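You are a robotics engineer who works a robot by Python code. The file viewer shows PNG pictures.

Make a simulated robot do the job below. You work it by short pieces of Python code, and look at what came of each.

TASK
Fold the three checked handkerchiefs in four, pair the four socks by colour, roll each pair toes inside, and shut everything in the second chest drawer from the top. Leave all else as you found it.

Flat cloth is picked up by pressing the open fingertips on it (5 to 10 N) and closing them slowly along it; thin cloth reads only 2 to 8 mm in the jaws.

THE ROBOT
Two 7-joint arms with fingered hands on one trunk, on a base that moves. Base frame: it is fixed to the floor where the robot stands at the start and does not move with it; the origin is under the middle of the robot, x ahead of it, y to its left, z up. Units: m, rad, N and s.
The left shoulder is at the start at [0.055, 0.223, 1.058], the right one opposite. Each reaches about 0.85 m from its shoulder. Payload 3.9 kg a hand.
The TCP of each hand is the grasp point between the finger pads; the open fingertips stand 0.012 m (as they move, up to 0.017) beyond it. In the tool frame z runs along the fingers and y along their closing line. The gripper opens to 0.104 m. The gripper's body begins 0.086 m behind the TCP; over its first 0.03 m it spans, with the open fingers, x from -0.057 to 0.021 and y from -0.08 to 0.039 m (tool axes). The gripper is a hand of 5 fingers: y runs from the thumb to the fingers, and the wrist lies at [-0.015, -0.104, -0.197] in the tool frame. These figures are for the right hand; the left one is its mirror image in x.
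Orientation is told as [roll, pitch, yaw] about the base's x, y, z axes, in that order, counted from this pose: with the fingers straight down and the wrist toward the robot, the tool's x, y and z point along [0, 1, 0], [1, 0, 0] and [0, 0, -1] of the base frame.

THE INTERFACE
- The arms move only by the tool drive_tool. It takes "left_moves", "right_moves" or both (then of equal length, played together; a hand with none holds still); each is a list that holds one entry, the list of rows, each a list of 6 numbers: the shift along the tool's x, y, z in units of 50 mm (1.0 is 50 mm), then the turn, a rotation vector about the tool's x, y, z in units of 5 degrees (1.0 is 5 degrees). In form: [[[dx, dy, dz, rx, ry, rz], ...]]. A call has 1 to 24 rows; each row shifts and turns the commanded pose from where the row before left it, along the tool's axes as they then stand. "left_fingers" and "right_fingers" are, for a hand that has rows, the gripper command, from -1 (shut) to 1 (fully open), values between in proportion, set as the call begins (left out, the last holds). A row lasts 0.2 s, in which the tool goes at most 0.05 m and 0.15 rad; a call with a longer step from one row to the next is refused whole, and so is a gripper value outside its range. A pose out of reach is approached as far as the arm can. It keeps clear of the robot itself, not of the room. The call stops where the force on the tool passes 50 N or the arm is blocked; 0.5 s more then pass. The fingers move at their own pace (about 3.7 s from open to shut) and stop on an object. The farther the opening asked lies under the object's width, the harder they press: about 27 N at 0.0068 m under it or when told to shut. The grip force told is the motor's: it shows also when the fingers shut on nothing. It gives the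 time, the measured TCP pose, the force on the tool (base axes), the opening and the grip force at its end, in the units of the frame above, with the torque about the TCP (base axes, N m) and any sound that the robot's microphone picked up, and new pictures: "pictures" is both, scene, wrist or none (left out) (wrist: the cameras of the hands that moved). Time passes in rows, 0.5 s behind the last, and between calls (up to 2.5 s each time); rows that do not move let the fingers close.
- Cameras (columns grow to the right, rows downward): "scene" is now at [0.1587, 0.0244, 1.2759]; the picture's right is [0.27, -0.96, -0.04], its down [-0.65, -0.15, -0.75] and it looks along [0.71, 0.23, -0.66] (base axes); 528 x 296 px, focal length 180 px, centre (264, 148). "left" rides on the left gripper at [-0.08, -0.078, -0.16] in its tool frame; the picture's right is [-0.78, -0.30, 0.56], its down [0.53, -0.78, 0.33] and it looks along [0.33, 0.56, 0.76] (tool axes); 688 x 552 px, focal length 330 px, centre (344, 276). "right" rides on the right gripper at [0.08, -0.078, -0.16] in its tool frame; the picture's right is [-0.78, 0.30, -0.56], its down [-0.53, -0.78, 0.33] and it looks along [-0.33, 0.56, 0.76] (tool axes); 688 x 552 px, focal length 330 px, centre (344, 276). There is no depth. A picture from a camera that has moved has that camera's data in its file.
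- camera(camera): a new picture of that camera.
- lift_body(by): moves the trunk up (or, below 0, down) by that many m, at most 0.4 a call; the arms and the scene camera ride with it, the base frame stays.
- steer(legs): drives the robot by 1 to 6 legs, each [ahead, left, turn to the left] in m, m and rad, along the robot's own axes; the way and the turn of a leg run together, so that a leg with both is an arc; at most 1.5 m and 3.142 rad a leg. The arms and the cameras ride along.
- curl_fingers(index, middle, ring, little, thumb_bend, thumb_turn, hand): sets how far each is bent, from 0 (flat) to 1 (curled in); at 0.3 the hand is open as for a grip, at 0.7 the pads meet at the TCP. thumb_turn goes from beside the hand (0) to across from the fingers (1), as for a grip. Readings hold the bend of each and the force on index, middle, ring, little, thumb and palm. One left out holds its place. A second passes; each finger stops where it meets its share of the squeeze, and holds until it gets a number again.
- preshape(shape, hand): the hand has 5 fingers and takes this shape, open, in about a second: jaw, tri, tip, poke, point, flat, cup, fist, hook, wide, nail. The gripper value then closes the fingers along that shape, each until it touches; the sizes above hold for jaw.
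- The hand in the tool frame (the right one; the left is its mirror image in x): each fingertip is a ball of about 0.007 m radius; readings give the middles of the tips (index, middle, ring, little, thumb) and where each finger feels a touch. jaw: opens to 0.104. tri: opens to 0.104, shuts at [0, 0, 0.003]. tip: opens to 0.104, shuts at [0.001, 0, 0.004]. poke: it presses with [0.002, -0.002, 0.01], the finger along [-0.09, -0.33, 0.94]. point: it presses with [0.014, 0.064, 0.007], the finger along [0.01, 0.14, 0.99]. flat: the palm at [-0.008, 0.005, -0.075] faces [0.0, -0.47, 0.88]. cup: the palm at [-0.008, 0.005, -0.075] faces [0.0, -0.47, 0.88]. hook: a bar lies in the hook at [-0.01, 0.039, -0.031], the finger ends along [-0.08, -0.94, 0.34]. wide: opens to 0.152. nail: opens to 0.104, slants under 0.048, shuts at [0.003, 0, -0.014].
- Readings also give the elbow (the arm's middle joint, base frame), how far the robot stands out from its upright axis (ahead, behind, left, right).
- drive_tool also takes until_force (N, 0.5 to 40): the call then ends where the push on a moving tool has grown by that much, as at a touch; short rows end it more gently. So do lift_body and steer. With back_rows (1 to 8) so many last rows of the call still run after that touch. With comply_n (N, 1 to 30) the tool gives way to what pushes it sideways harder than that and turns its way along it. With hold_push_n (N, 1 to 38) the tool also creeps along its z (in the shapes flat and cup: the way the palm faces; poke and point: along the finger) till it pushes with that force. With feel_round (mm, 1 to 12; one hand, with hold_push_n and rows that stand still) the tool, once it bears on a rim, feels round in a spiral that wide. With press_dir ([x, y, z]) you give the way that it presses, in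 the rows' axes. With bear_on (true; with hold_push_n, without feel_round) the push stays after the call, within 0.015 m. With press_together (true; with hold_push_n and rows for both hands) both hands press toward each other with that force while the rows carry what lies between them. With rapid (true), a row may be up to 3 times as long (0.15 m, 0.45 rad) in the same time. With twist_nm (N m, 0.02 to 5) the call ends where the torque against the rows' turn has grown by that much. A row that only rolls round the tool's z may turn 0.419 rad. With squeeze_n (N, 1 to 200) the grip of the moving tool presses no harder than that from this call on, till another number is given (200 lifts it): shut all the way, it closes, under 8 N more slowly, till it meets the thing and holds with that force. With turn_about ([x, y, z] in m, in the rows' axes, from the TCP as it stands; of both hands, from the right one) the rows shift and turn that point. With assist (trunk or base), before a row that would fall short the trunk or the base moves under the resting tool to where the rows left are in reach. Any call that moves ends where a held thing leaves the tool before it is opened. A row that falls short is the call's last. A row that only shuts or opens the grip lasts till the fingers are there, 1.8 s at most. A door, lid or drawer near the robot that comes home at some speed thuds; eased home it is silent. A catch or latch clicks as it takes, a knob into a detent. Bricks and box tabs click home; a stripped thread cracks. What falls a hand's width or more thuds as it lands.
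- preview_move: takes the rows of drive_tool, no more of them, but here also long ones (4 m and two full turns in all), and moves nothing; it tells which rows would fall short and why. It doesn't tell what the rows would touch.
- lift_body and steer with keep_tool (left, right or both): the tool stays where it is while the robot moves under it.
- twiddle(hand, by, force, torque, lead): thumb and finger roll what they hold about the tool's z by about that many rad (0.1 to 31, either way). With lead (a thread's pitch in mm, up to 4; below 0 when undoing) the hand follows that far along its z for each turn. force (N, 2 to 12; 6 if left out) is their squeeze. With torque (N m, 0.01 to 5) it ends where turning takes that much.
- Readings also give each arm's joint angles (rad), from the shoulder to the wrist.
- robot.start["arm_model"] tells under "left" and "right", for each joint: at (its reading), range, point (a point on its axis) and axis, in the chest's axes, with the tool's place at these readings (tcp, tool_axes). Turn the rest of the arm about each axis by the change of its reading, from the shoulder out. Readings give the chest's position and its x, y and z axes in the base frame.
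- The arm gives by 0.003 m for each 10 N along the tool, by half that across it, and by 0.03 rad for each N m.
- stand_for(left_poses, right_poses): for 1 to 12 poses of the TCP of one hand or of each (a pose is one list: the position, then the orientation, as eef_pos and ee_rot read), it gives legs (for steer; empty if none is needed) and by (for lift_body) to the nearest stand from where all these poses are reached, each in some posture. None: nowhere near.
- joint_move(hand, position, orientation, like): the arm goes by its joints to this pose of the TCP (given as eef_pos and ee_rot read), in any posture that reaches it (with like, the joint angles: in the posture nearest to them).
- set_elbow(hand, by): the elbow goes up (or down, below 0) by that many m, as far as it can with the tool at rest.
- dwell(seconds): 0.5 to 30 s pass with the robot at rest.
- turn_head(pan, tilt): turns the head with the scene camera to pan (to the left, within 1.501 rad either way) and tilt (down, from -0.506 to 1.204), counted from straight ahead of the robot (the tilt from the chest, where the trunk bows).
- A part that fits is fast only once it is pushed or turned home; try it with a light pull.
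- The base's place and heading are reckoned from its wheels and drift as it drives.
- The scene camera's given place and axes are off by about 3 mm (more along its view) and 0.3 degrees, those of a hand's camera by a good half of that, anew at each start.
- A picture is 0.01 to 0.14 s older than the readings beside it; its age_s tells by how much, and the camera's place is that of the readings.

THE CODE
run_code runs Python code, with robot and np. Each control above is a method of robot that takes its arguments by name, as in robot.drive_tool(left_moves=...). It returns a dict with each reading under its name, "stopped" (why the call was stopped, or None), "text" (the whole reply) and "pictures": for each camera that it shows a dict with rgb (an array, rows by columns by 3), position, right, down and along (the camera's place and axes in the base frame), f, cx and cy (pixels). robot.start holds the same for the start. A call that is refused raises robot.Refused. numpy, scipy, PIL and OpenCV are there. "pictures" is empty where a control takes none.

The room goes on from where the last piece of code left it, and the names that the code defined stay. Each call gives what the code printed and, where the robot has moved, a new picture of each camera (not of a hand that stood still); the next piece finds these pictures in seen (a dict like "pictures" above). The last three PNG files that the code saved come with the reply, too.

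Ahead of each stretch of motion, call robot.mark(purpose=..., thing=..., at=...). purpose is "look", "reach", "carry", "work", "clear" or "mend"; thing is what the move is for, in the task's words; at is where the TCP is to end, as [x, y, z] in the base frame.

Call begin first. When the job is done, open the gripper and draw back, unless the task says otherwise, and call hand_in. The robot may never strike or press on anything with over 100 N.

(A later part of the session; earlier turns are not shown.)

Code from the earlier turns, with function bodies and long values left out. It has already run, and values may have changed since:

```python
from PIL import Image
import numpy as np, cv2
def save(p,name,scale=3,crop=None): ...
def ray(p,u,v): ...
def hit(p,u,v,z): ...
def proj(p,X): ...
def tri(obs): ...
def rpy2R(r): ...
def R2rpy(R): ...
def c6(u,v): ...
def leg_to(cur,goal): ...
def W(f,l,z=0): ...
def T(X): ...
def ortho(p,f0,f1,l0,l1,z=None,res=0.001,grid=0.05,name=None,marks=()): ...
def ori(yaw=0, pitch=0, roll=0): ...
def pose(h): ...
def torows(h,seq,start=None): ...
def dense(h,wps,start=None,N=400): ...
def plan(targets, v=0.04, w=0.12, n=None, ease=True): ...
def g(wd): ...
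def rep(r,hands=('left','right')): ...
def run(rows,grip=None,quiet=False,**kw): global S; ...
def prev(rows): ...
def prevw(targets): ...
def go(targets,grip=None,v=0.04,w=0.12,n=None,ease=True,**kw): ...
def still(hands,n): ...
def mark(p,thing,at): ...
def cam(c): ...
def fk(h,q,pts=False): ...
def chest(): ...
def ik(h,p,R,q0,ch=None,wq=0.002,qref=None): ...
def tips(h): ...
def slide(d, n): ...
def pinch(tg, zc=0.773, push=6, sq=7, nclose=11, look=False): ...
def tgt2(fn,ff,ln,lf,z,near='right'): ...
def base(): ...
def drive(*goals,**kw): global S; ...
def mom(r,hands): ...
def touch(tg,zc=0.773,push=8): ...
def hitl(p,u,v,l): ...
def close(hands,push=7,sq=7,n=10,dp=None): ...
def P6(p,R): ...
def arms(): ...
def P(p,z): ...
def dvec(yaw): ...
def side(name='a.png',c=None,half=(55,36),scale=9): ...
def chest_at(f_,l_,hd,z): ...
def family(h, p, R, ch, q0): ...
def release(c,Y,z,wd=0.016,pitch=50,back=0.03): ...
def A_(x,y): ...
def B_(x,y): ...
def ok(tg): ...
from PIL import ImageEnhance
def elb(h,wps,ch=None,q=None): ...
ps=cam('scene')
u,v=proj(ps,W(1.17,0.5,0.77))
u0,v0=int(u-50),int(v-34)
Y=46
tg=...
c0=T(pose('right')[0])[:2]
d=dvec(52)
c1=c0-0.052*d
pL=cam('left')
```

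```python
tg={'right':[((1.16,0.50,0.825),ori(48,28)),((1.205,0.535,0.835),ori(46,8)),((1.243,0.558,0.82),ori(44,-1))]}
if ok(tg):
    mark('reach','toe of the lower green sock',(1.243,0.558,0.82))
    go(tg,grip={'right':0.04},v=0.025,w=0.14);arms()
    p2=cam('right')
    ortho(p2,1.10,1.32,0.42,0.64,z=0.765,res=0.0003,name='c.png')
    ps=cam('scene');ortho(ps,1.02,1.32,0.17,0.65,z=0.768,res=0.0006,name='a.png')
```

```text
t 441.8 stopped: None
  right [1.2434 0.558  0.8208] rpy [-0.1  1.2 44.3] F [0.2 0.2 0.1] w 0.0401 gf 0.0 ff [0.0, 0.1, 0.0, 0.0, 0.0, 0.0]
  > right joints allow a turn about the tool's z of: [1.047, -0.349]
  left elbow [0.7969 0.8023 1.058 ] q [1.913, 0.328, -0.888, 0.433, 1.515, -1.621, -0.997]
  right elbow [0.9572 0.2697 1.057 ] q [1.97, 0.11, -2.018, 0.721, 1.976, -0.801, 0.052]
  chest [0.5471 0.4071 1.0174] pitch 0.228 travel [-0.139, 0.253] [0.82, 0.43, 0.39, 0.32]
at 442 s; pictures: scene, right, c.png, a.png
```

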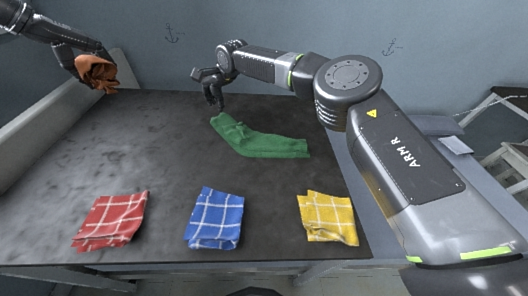

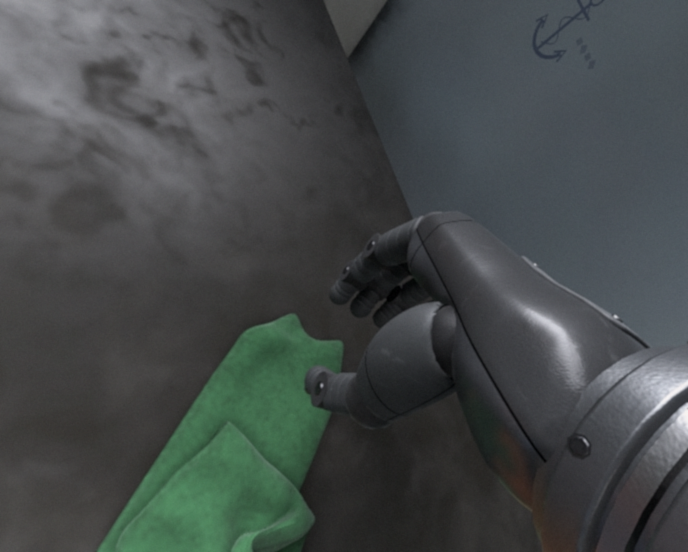

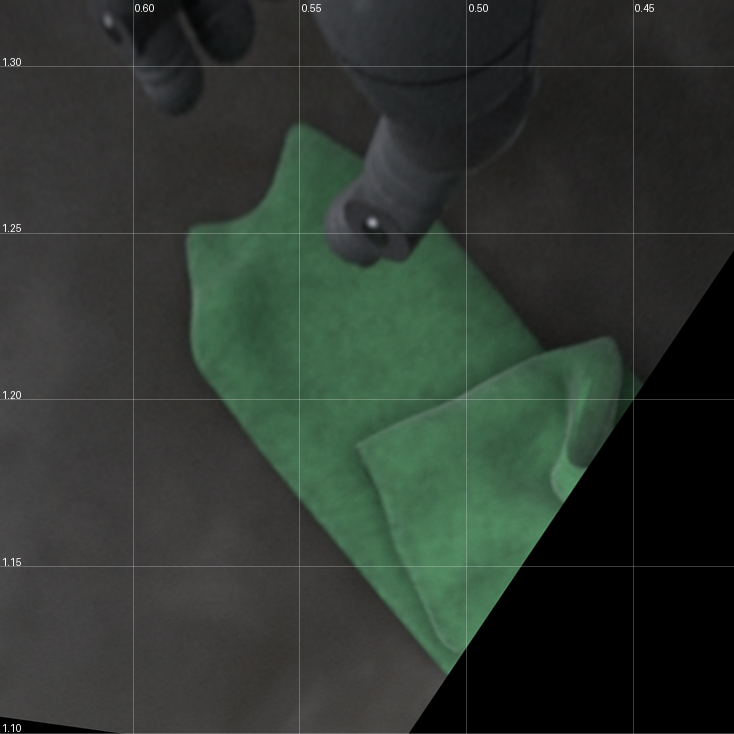

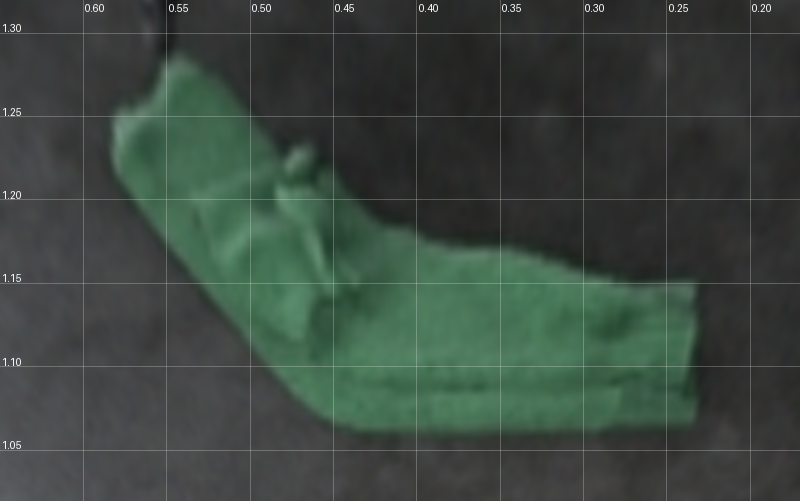

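```python
Y=42
c=np.array([1.244,0.554])
mark('reach','toe of the lower green sock',(c[0],c[1],0.774))
go({'right':[(P(c,0.782),ori(Y,-2))]},v=0.02,quiet=True)
mark('work','roll the green pair',(c[0],c[1],0.774))
touch({'right':(c,ori(Y,-2))},zc=0.7725,push=6)
close(['right'],push=6,sq=7,n=8)
go({'right':[((1.236,0.562,0.785),ori(45,2)),((1.222,0.575,0.80),ori(50,8))]},v=0.012)
side('a.png',(1.2,0.52,0.77),half=(50,34),scale=9)
pL=cam('left');save(pL,'b.png',5,(350,70,530,220))
```

```text
t 443.8 stopped: None
  right [1.2454 0.5547 0.7727] rpy [ 0.2  1.8 41.9] F [-0.1 -0.4  8.4] w 0.0401 gf 0.1 ff [7.2, 0.3, 0.0, 0.0, 0.0, 0.0]
  > left_mean force: [0.27, -0.37, 0.04]
  > right_mean force: [-0.13, 0.01, 7.06]
  > right_touch: [[0.0093, 0.0271, 0.0121], [-0.007, 0.0254, 0.0124], -, -, -]
  > right joints allow a turn about the tool's z of: [1.047, -0.349]
  right Fz 8.4 M tool [-0.13  0.   -0.01] tip z [0.7678 0.7676 0.7721 0.7839 0.7708]
t 447.6 stopped: None
  right [1.2445 0.5546 0.7731] rpy [ 0.1  2.4 42. ] F [-1.2 -0.5  5.8] w 0.0 gf 7.0 ff [0.0, 0.0, 0.0, 0.0, 0.0, 0.1]
  > left_mean force: [0.33, -0.31, 0.1]
  > right_mean force: [-0.23, 1.29, 5.98]
  > right joints allow a turn about the tool's z of: [1.047, -0.349]
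right [[0.0061, 0.004, 0.004], [-0.0124, 0.0042, 0.0034], [0.0, -0.0113, 0.0036]]
t 448.9 stopped: None
  right [1.2208 0.5744 0.7962] rpy [-0.3 -8.  50.2] F [0.2 0.4 0.1] w 0.0 gf 6.9 ff [0.0, 0.0, 0.0, 0.1, 0.0, 0.1]
  > right joints allow a turn about the tool's z of: [0.0, -0.698]
at 449 s; pictures: scene, right, a.png, b.png
```

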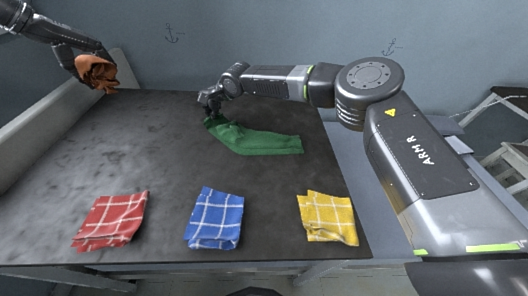

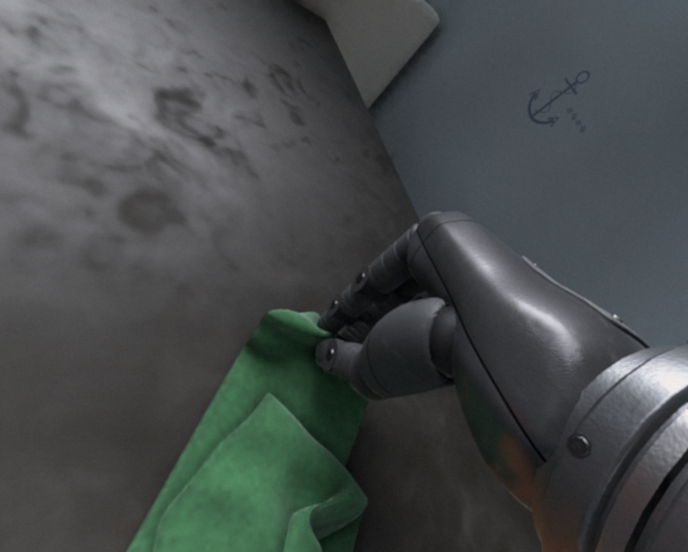

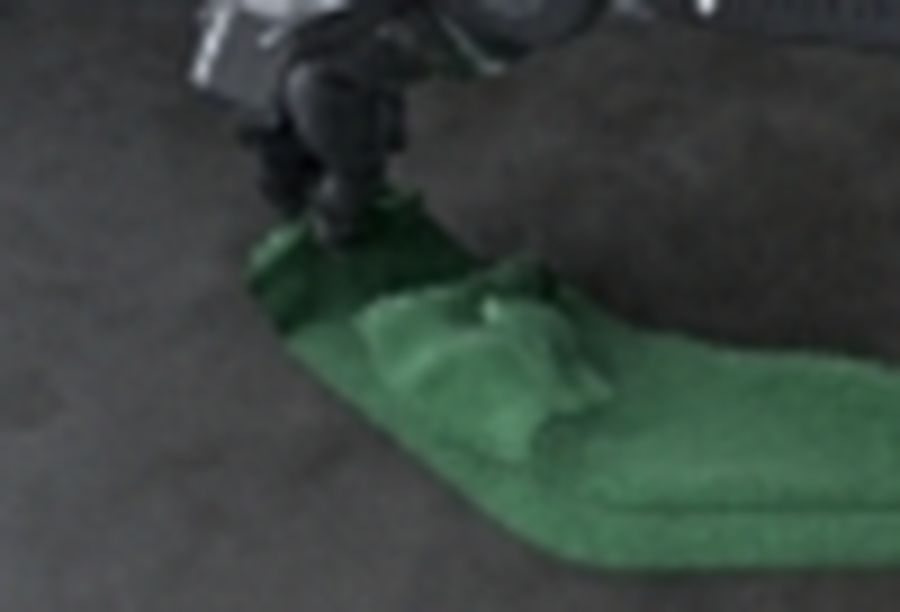

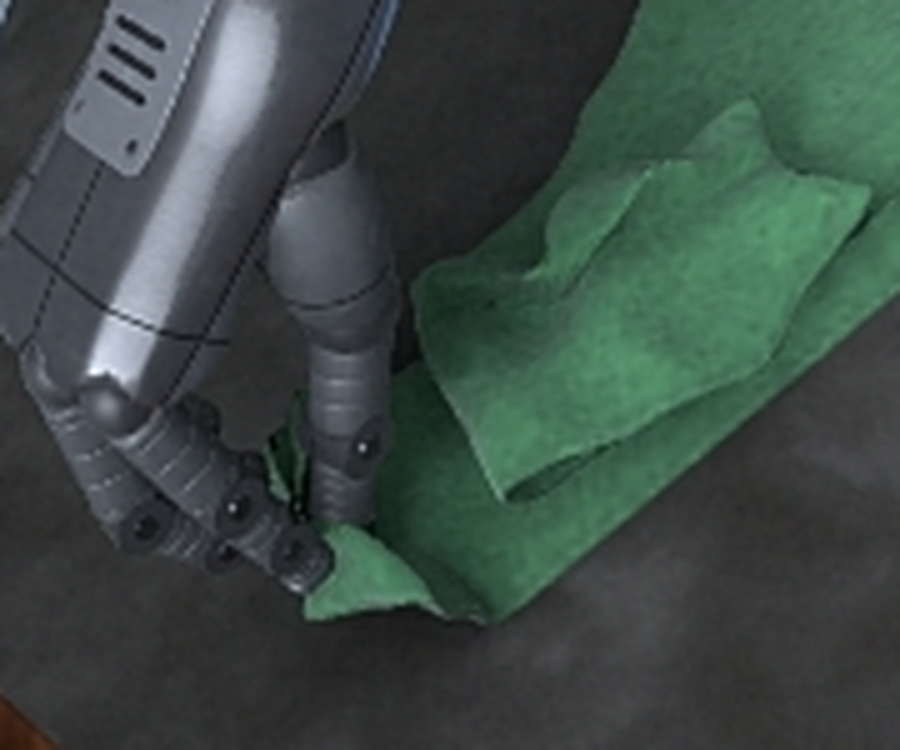

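```python
a=T(hit(pL,350+505/5,70+497/5,0.776));b=T(hit(pL,350+415/5,70+290/5,0.782));t=T(hit(pL,350+800/5,70+165/5,0.783));print(a,b,t)
fc=(a[:2]+b[:2])/2+[0.004,-0.002]
c1=fc+0.017*dvec(50)+[-0.004,0.005];print(fc,c1)
tg={'right':[((1.21,0.56,0.812),ori(52,22)),(P(fc+[-0.002,0.008],0.813),ori(53,36)),(P(c1,0.80),ori(53,42))]}
if ok(tg):
    go(tg,v=0.014,w=0.12)
    side('a.png',(1.18,0.52,0.77),half=(50,34),scale=9)
    pL=cam('left');save(pL,'b.png',5,(370,60,550,210))
    ortho(pL,1.04,1.30,0.38,0.64,z=0.775,res=0.0004,name='c.png')
```

```text
[1.1776 0.5615 0.776 ] [1.2139 0.4971 0.782 ] [1.1212 0.4835 0.783 ]
[1.1998 0.5273] [1.1848 0.5193]
t 451.2 stopped: None
  right [1.1854 0.5186 0.8003] rpy [  0.5 -41.9  52.4] F [-0.4  0.2  0.6] w 0.0 gf 7.0 ff [0.1, 0.0, 0.0, 0.0, 0.0, 0.0]
  > right joints allow a turn about the tool's z of: [3.84, -5.236]
at 452 s; pictures: scene, right, a.png, b.png, c.png
```

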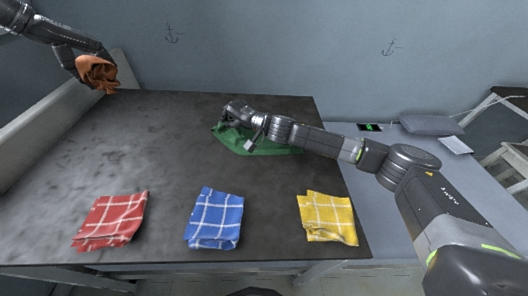

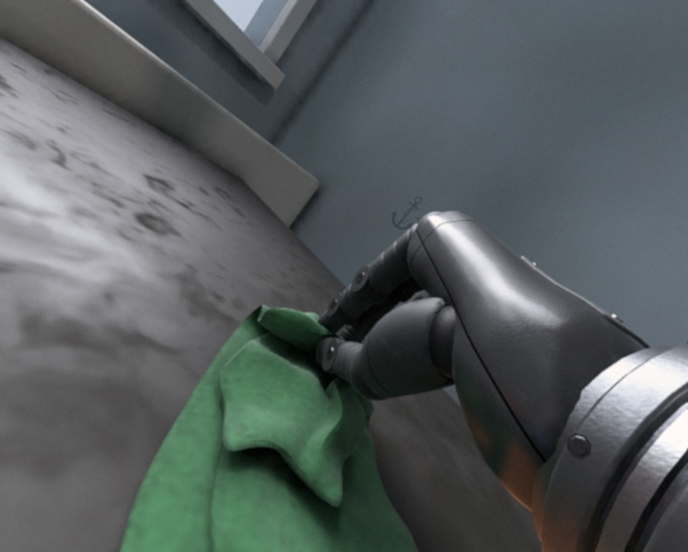

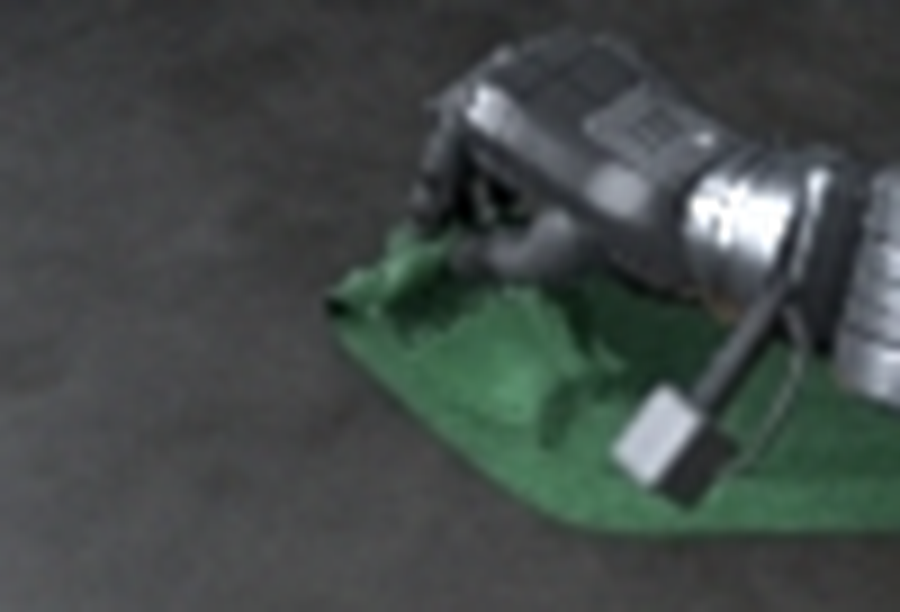

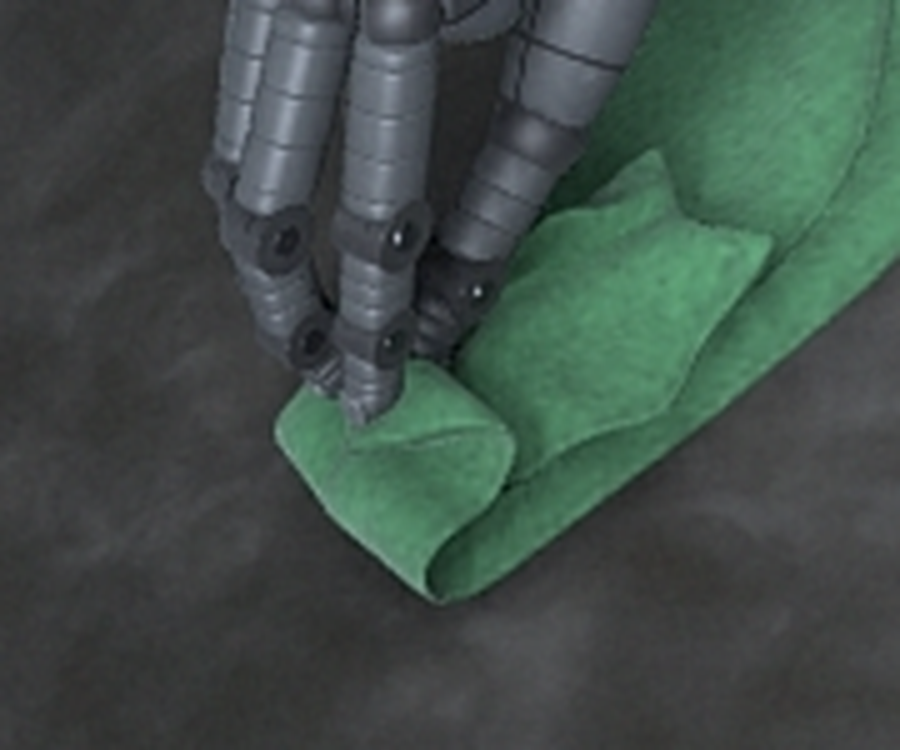

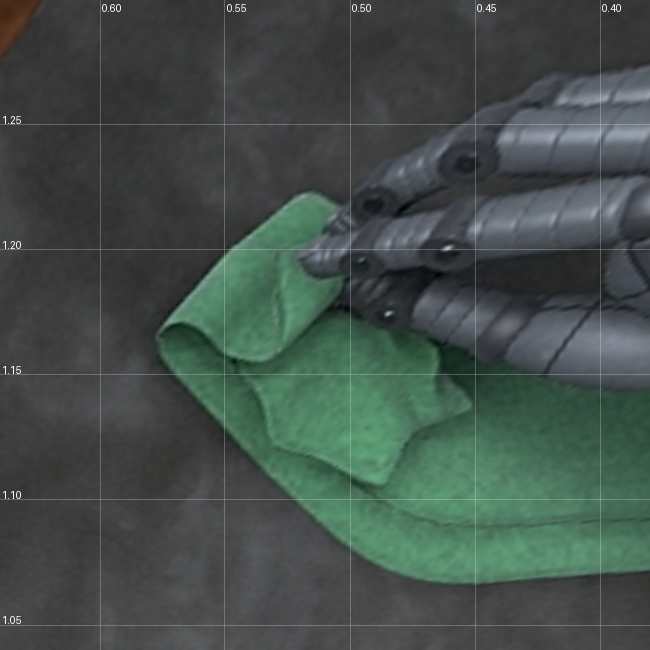

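```python
Y=52;d=dvec(Y)
c=T(pose('right')[0])[:2]
go({'right':[(P(c+0.014*d,0.797),ori(Y,42))]},n=2,quiet=True)
rows=plan({'right':[(P(c+0.021*d,0.798),ori(Y,41))]},n=1);rows['right']+=[[0.]*6]
run(rows,grip={'right':0.022},quiet=True)
pL=cam('left');save(pL,'a.png',5,(370,60,550,210))
mark('reach','fold of the green pair',(1.188,0.535,0.83))
go({'right':[(P(c+0.045*d,0.806),ori(Y,38)),(P(c+0.035*d,0.838),ori(Y,18)),((1.186,0.535,0.83),ori(48,-6))]},grip={'right':0.033},v=0.02,w=0.14)
p2=cam('right')
ortho(p2,1.06,1.28,0.42,0.64,z=0.775,res=0.0003,name='c.png')
pL=cam('left');save(pL,'b.png',5,(370,60,550,210))
```

```text
t 457.9 stopped: None
  right [1.1854 0.5354 0.8305] rpy [ 0.1  6.  47.9] F [-0.1  0.3  0.1] w 0.0332 gf 0.1 ff [0.0, 0.0, 0.0, 0.1, 0.0, 0.1]
  > right joints allow a turn about the tool's z of: [1.571, -0.698]
at 458 s; pictures: scene, right, a.png, c.png, b.png
```

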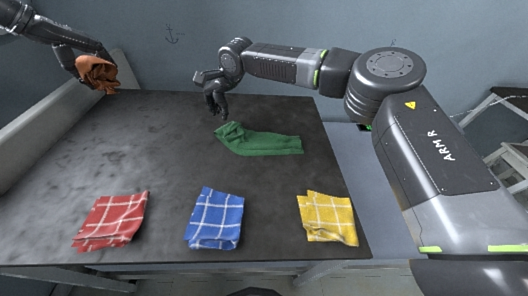

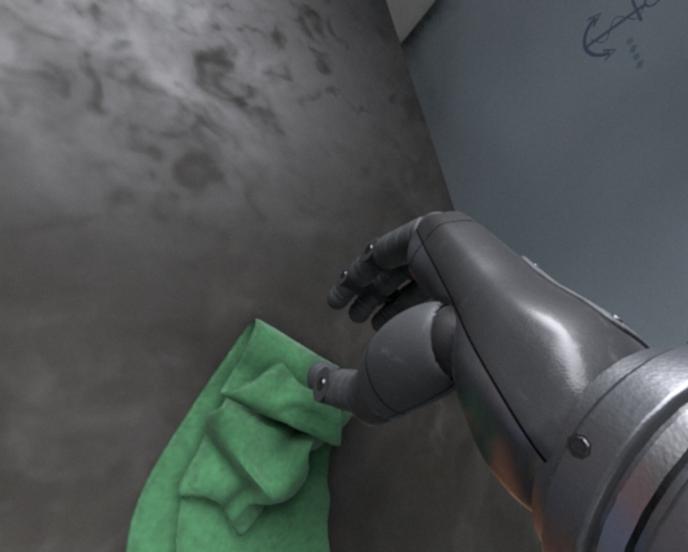

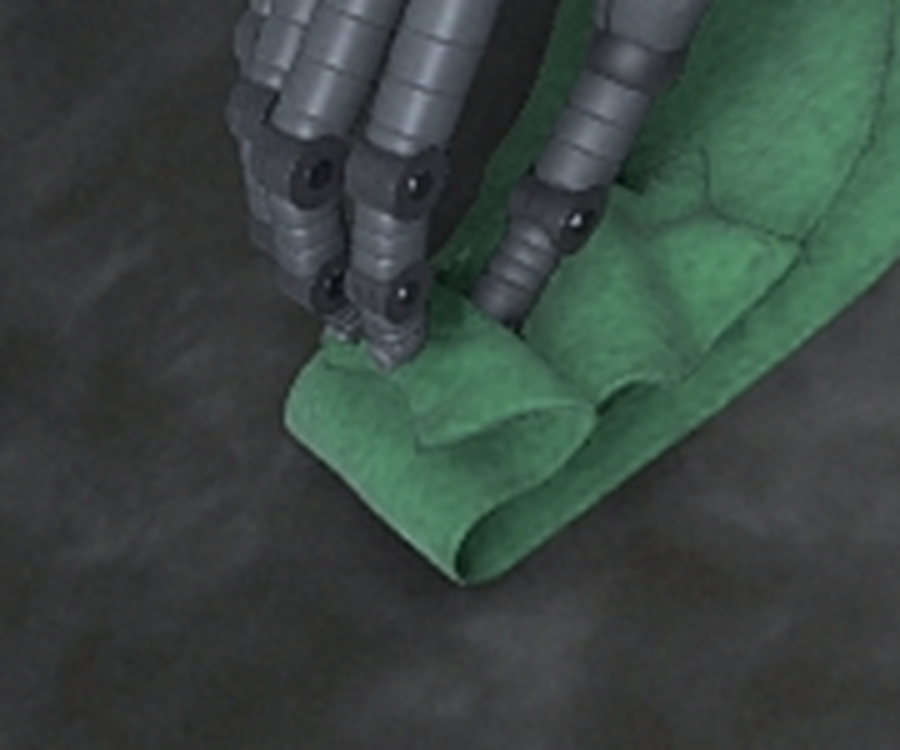

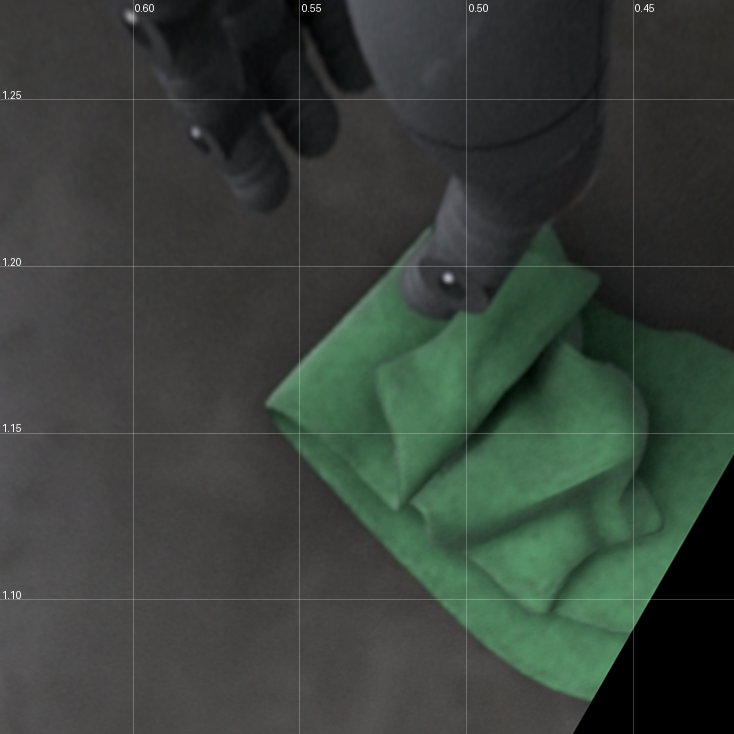

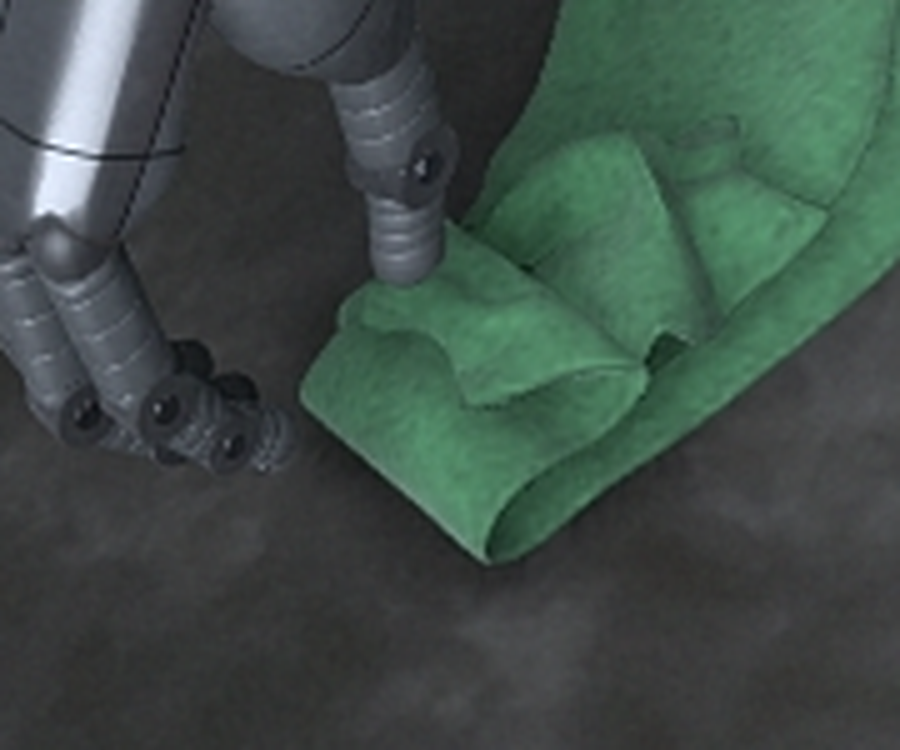

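```python
Y=47
c=np.array([1.179,0.533])
mark('reach','fold of the green pair',(c[0],c[1],0.776))
go({'right':[(P(c,0.785),ori(Y,-5))]},grip={'right':0.032},v=0.02,quiet=True)
mark('work','roll the green pair',(c[0],c[1],0.776))
touch({'right':(c,ori(Y,-5))},zc=0.775,push=4)
close(['right'],push=4,sq=7,n=7)
side('a.png',(1.16,0.5,0.77),half=(50,34),scale=9)
pL=cam('left');save(pL,'b.png',5,(370,50,550,200))
```

```text
t 460.5 stopped: None
  right [1.18   0.5326 0.7779] rpy [-0.2  5.4 46.9] F [0.9 0.7 4.3] w 0.0325 gf 0.1 ff [0.0, 0.1, 0.0, 0.0, 0.0, 0.1]
  > left_mean force: [0.28, -0.43, 0.17]
  > right_mean force: [0.31, -0.66, 4.91]
  > right joints allow a turn about the tool's z of: [1.571, -0.873]
  right Fz 4.3 M tool [ 0.17  0.   -0.04] tip z [0.772  0.7711 0.7763 0.7877 0.7769]
t 463.7 stopped: None
  right [1.1792 0.5329 0.7788] rpy [-0.2  5.3 46.9] F [-1.  -0.6  3.6] w 0.0 gf 7.3 ff [0.1, 0.0, 0.0, 0.0, 0.0, 0.0]
  > left_mean force: [0.32, -0.46, 0.16]
  > right_mean force: [-0.22, 0.85, 3.69]
  > right joints allow a turn about the tool's z of: [1.571, -0.873]
right [[0.0059, 0.0034, 0.003], [-0.0114, 0.0031, 0.0034], [-0.001, -0.01, 0.0033]]
at 464 s; pictures: scene, right, a.png, b.png
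```

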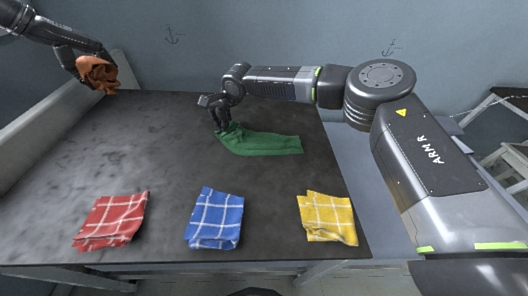

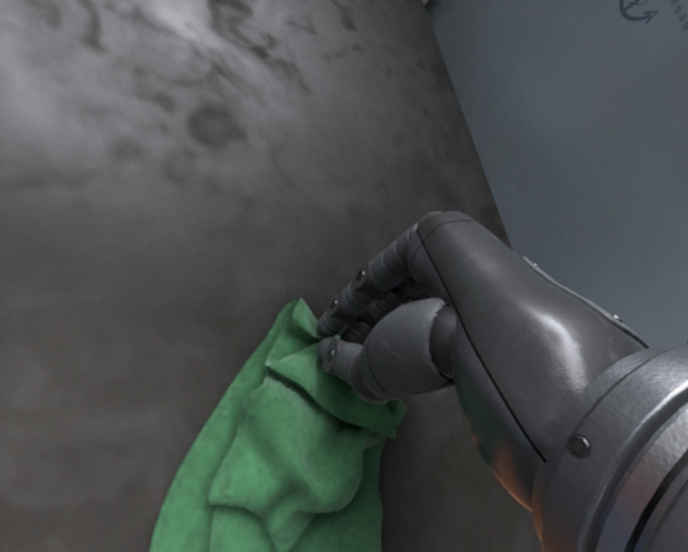

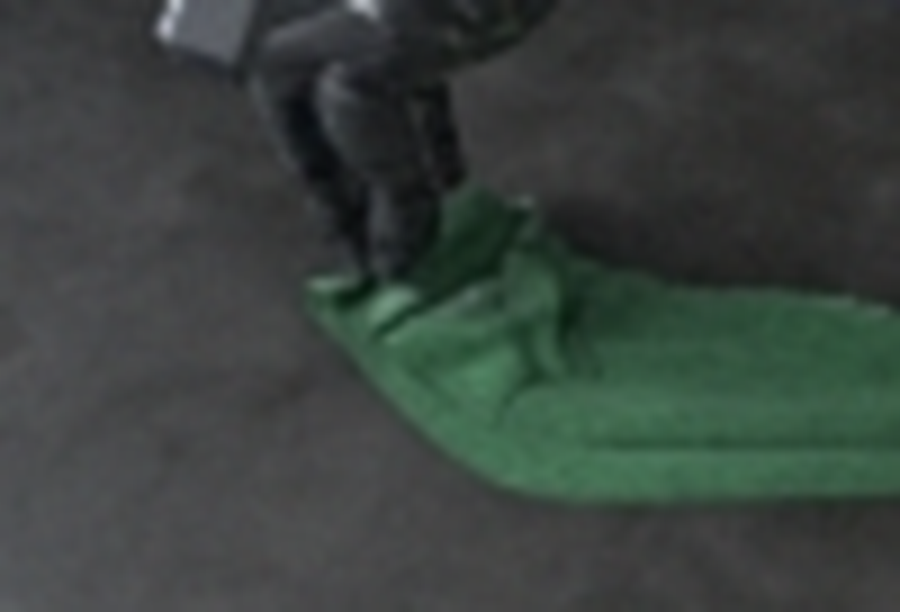

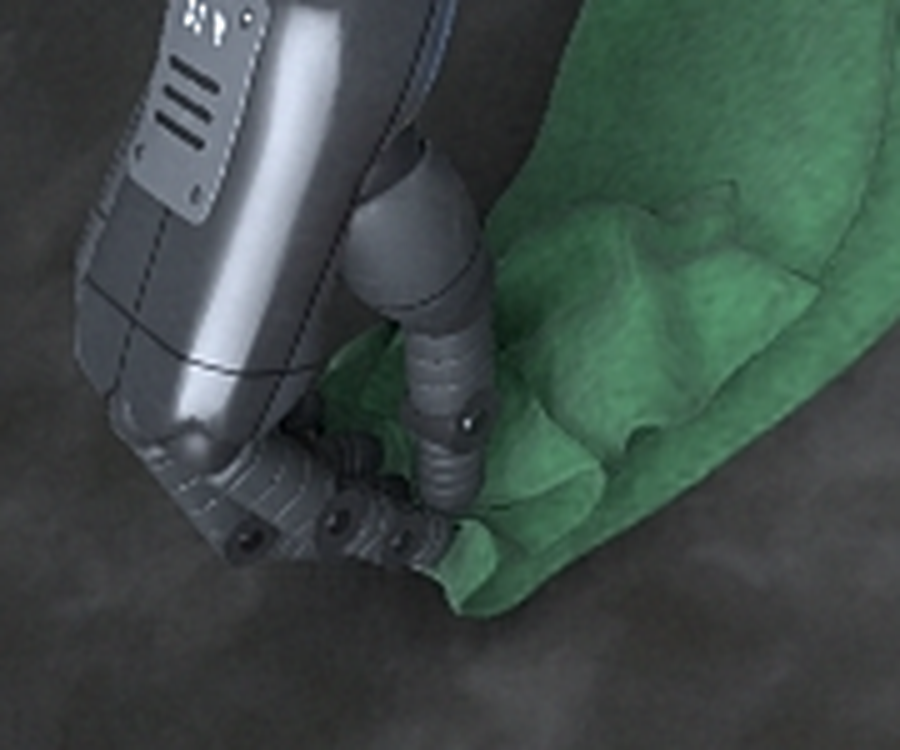

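```python
go({'right':[((1.178,0.532,0.795),ori(49,4)),((1.168,0.519,0.818),ori(54,18))]},v=0.014)
side('a.png',(1.16,0.5,0.78),half=(50,34),scale=9)
pL=cam('left');save(pL,'b.png',5,(370,50,550,200))
```

```text
t 465.3 stopped: None
  right [1.168  0.5185 0.8161] rpy [  0.3 -18.2  54.1] F [-0.2  0.3  0.1] w 0.0 gf 7.1 ff [0.1, 0.0, 0.0, 0.0, 0.0, 0.1]
  > right joints allow a turn about the tool's z of: [2.793, 0.0]
at 466 s; pictures: scene, right, a.png, b.png
```

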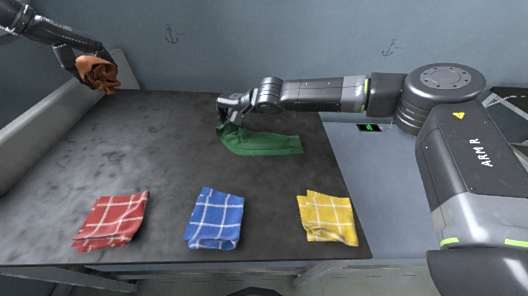

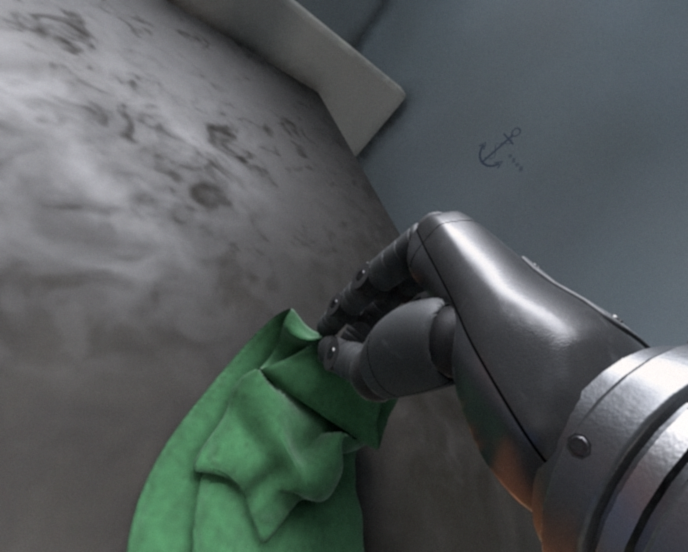

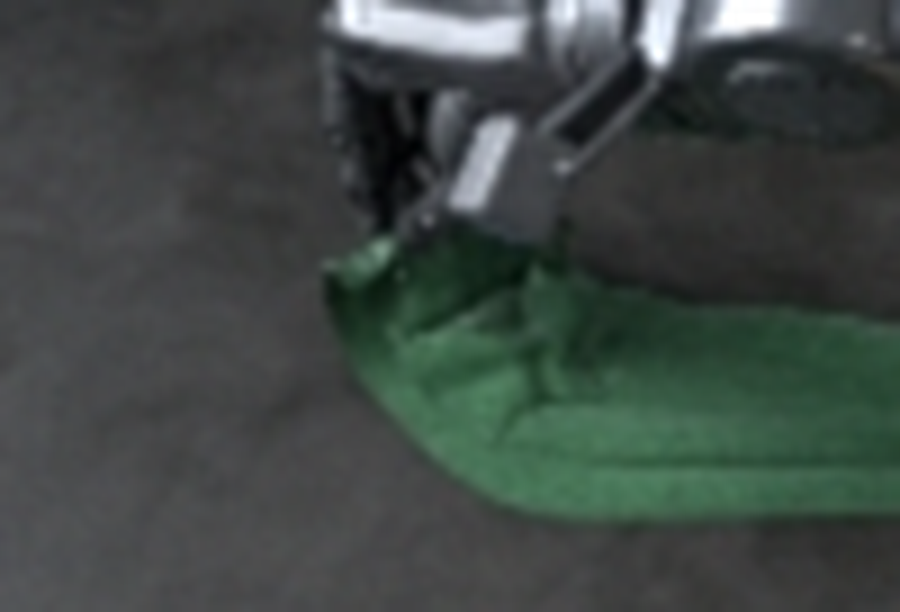

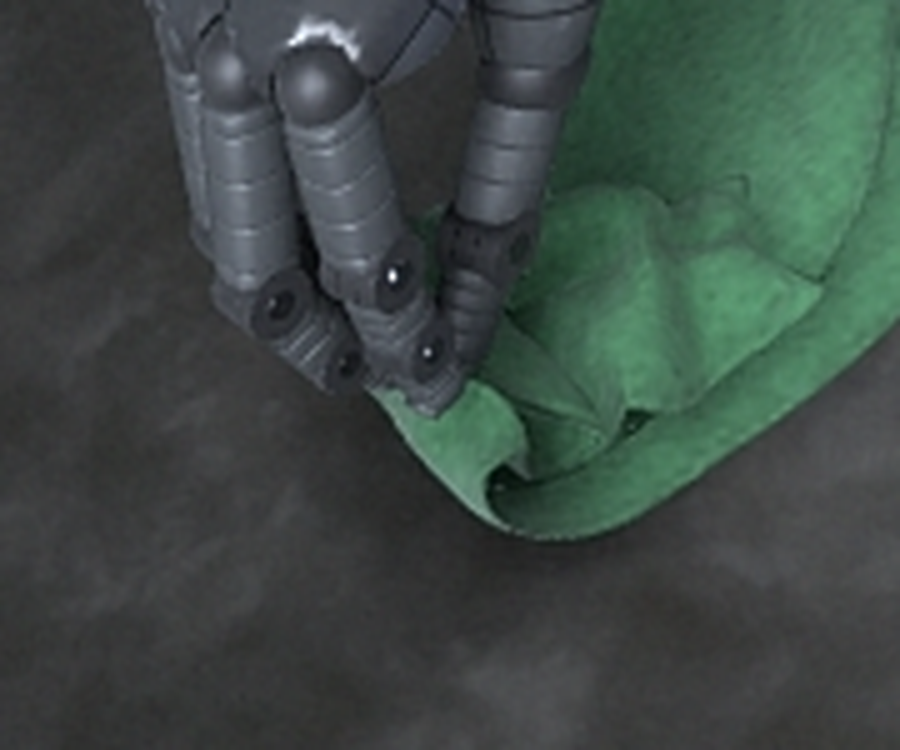

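```python
tg={'right':[((1.15,0.488,0.835),ori(61,34)),((1.132,0.448,0.824),ori(68,42)),((1.124,0.424,0.80),ori(72,45))]}
if ok(tg):
    go(tg,v=0.016,w=0.12);arms()
    side('a.png',(1.14,0.46,0.78),half=(50,34),scale=9)
    pL=cam('left');save(pL,'b.png',5,(410,10,590,160))
    p1=cam('right')
    im=Image.fromarray(p1['rgb']).crop((180,240,460,500)).resize((280*3,260*3),Image.LANCZOS); ImageEnhance.Brightness(im).enhance(1.6).save('c.png')
else: print(prevw(tg)['text'])
```

```text
t 471.3 stopped: None
  right [1.1236 0.4237 0.7992] rpy [  0.3 -44.7  71.8] F [-0.7  0.3  1.1] w 0.0 gf 7.3 ff [0.0, 0.0, 0.0, 0.0, 0.0, 0.0]
  > right joints allow a turn about the tool's z of: [0.175, -4.712]
  left elbow [0.7973 0.8003 1.059 ] q [1.911, 0.325, -0.89, 0.422, 1.515, -1.62, -1.004]
  right elbow [0.9004 0.0016 1.001 ] q [1.789, 0.977, -2.018, 1.672, 0.752, 0.403, 0.682]
  chest [0.5462 0.4056 1.0184] pitch 0.226 travel [-0.14, 0.251] [0.77, 0.43, 0.39, 0.56]
at 472 s; pictures: scene, right, a.png, b.png, c.png
```

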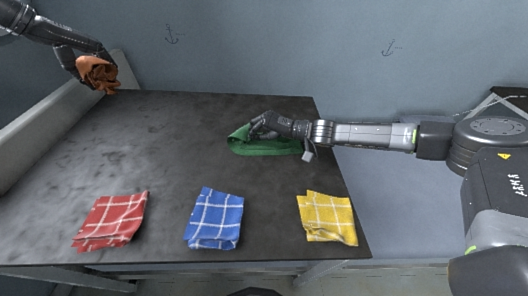

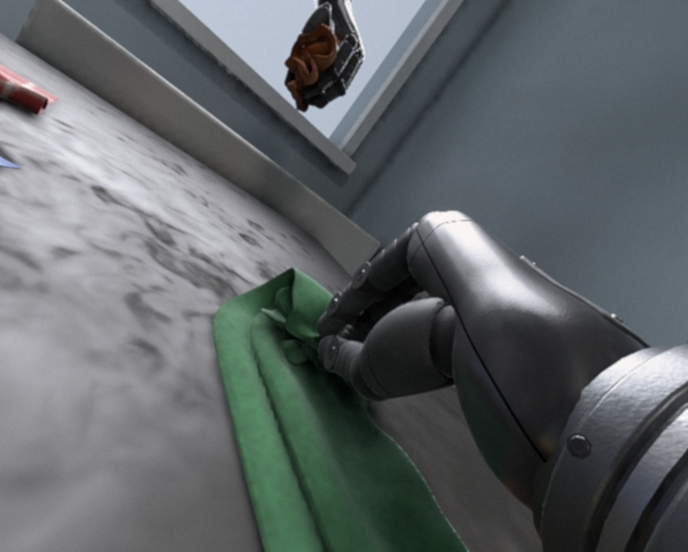

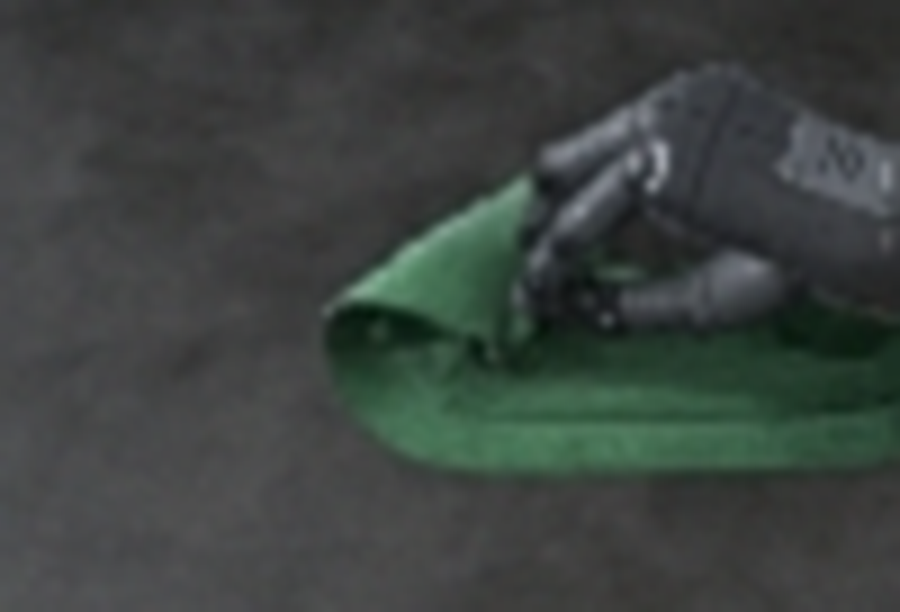

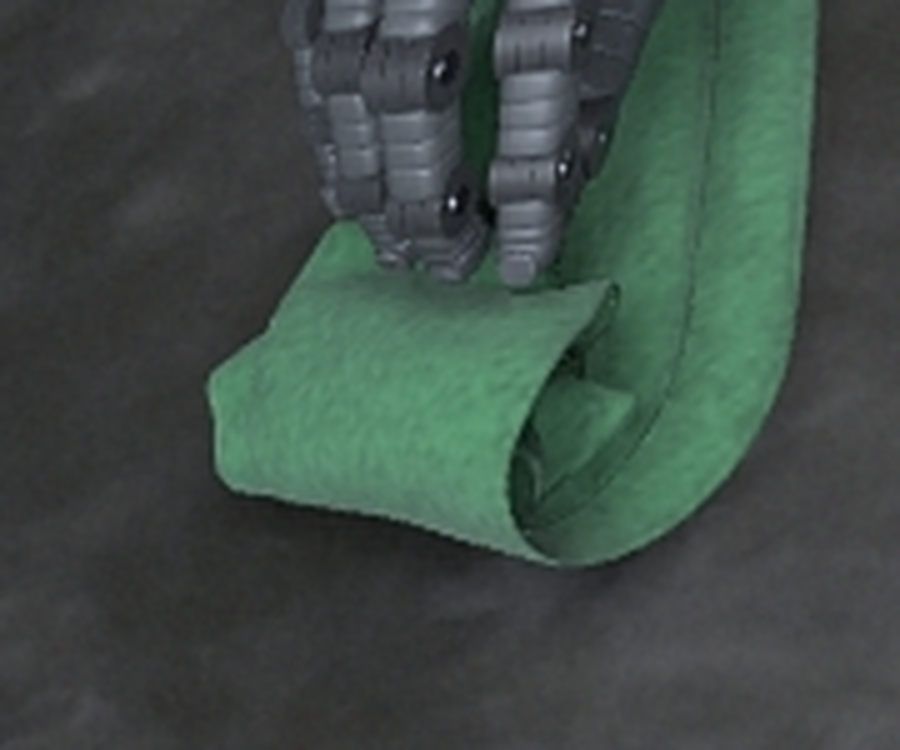

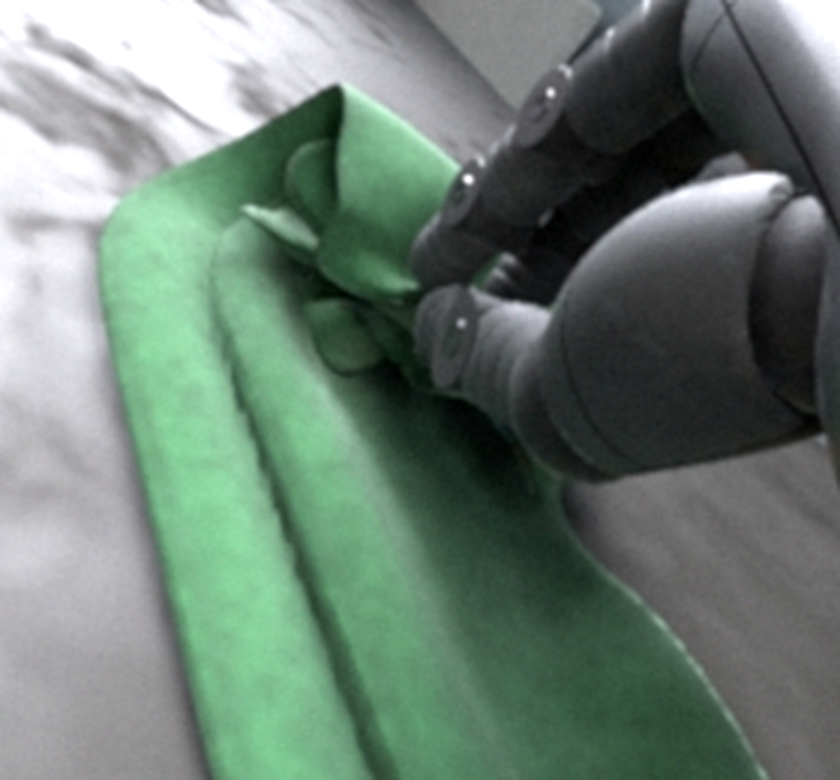

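```python
ps=cam('scene');u,v=proj(ps,W(1.14,0.46,0.78));u0,v0=int(u-50),int(v-34)
X,e=tri([(pL,410+510/5,10+470/5),(p1,180+342/3,240+86/3)]);print('top near',T(X),e)
X,e=tri([(pL,410+615/5,10+285/5),(ps,u0+478/9,v0+340/9)]);print('front near',T(X),e)
ortho(pL,1.03,1.25,0.34,0.56,z=0.785,res=0.0003,name='c.png')
ortho(ps,1.02,1.26,0.22,0.56,z=0.768,res=0.0004,name='a.png')
```

```text
top near [1.1148 0.5007 0.801 ] [array([-1.5, -0.8]), array([-2.5, -0.1])]
front near [1.1022 0.4496 0.7975] [array([-2. , -1.7]), array([-0.4,  0.8])]
at 474 s; pictures: c.png, a.png
```

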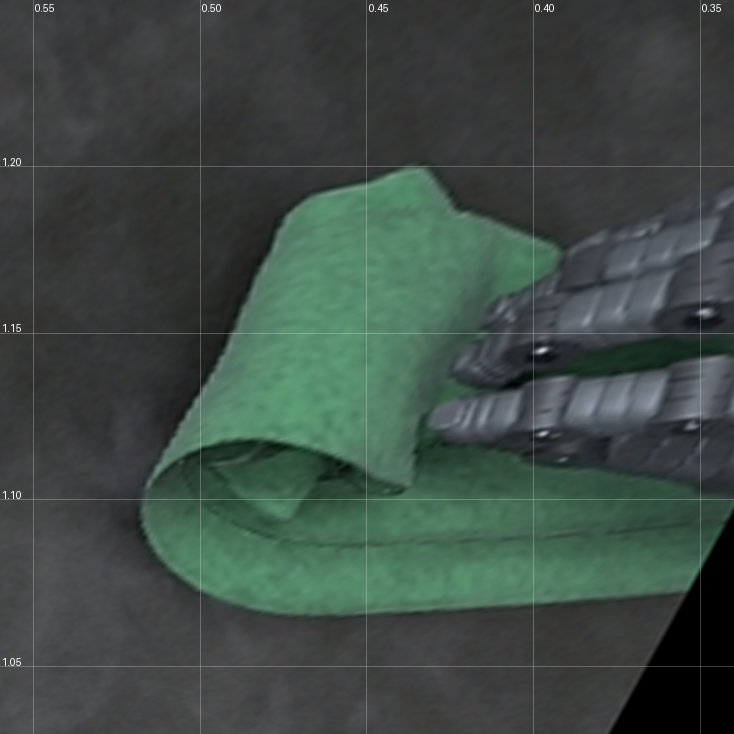

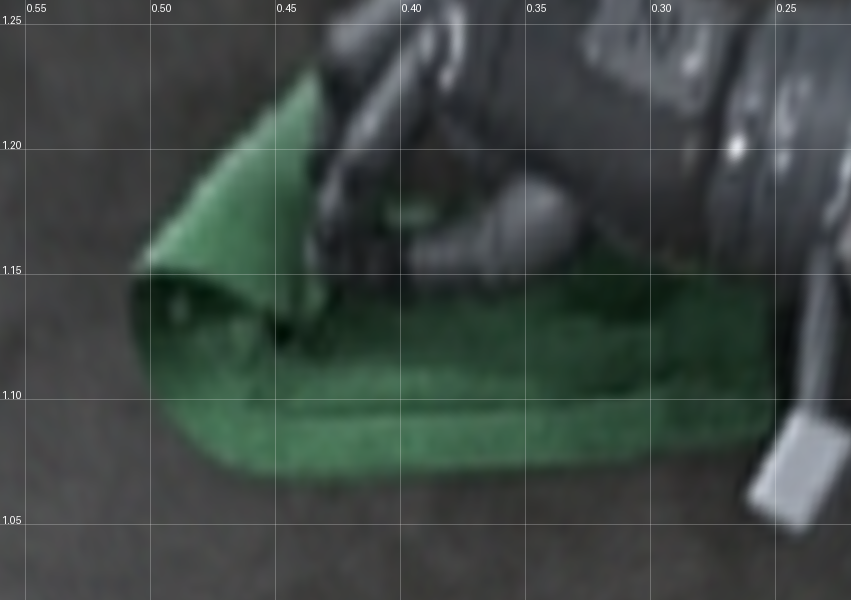

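```python
Y=76;d=dvec(88)
c=T(pose('right')[0])[:2]
tg={'right':[(P(c+0.02*d,0.795),ori(Y,46))]}
print(ok(tg))
go(tg,v=0.008,quiet=True)
rows=plan({'right':[(P(c+0.025*d,0.7965),ori(Y,45))]},n=1);rows['right']+=[[0.]*6]
run(rows,grip={'right':0.018},quiet=False)
side('a.png',(1.14,0.44,0.78),half=(50,34),scale=9)
pL=cam('left');save(pL,'b.png',5,(410,0,590,150))
p1=cam('right')
im=Image.fromarray(p1['rgb']).crop((180,240,460,500)).resize((280*3,260*3),Image.LANCZOS); ImageEnhance.Brightness(im).enhance(1.6).save('c.png')
```

```text
True
t 476.0 stopped: None
  right [1.1232 0.399  0.7967] rpy [  0.4 -45.2  75.8] F [-0.9  0.2  1. ] w 0.0156 gf 0.0 ff [0.0, 0.1, 0.0, 0.0, 0.0, 0.0]
  > right joints allow a turn about the tool's z of: [0.349, -4.712]
at 476 s; pictures: scene, right, a.png, b.png, c.png
```

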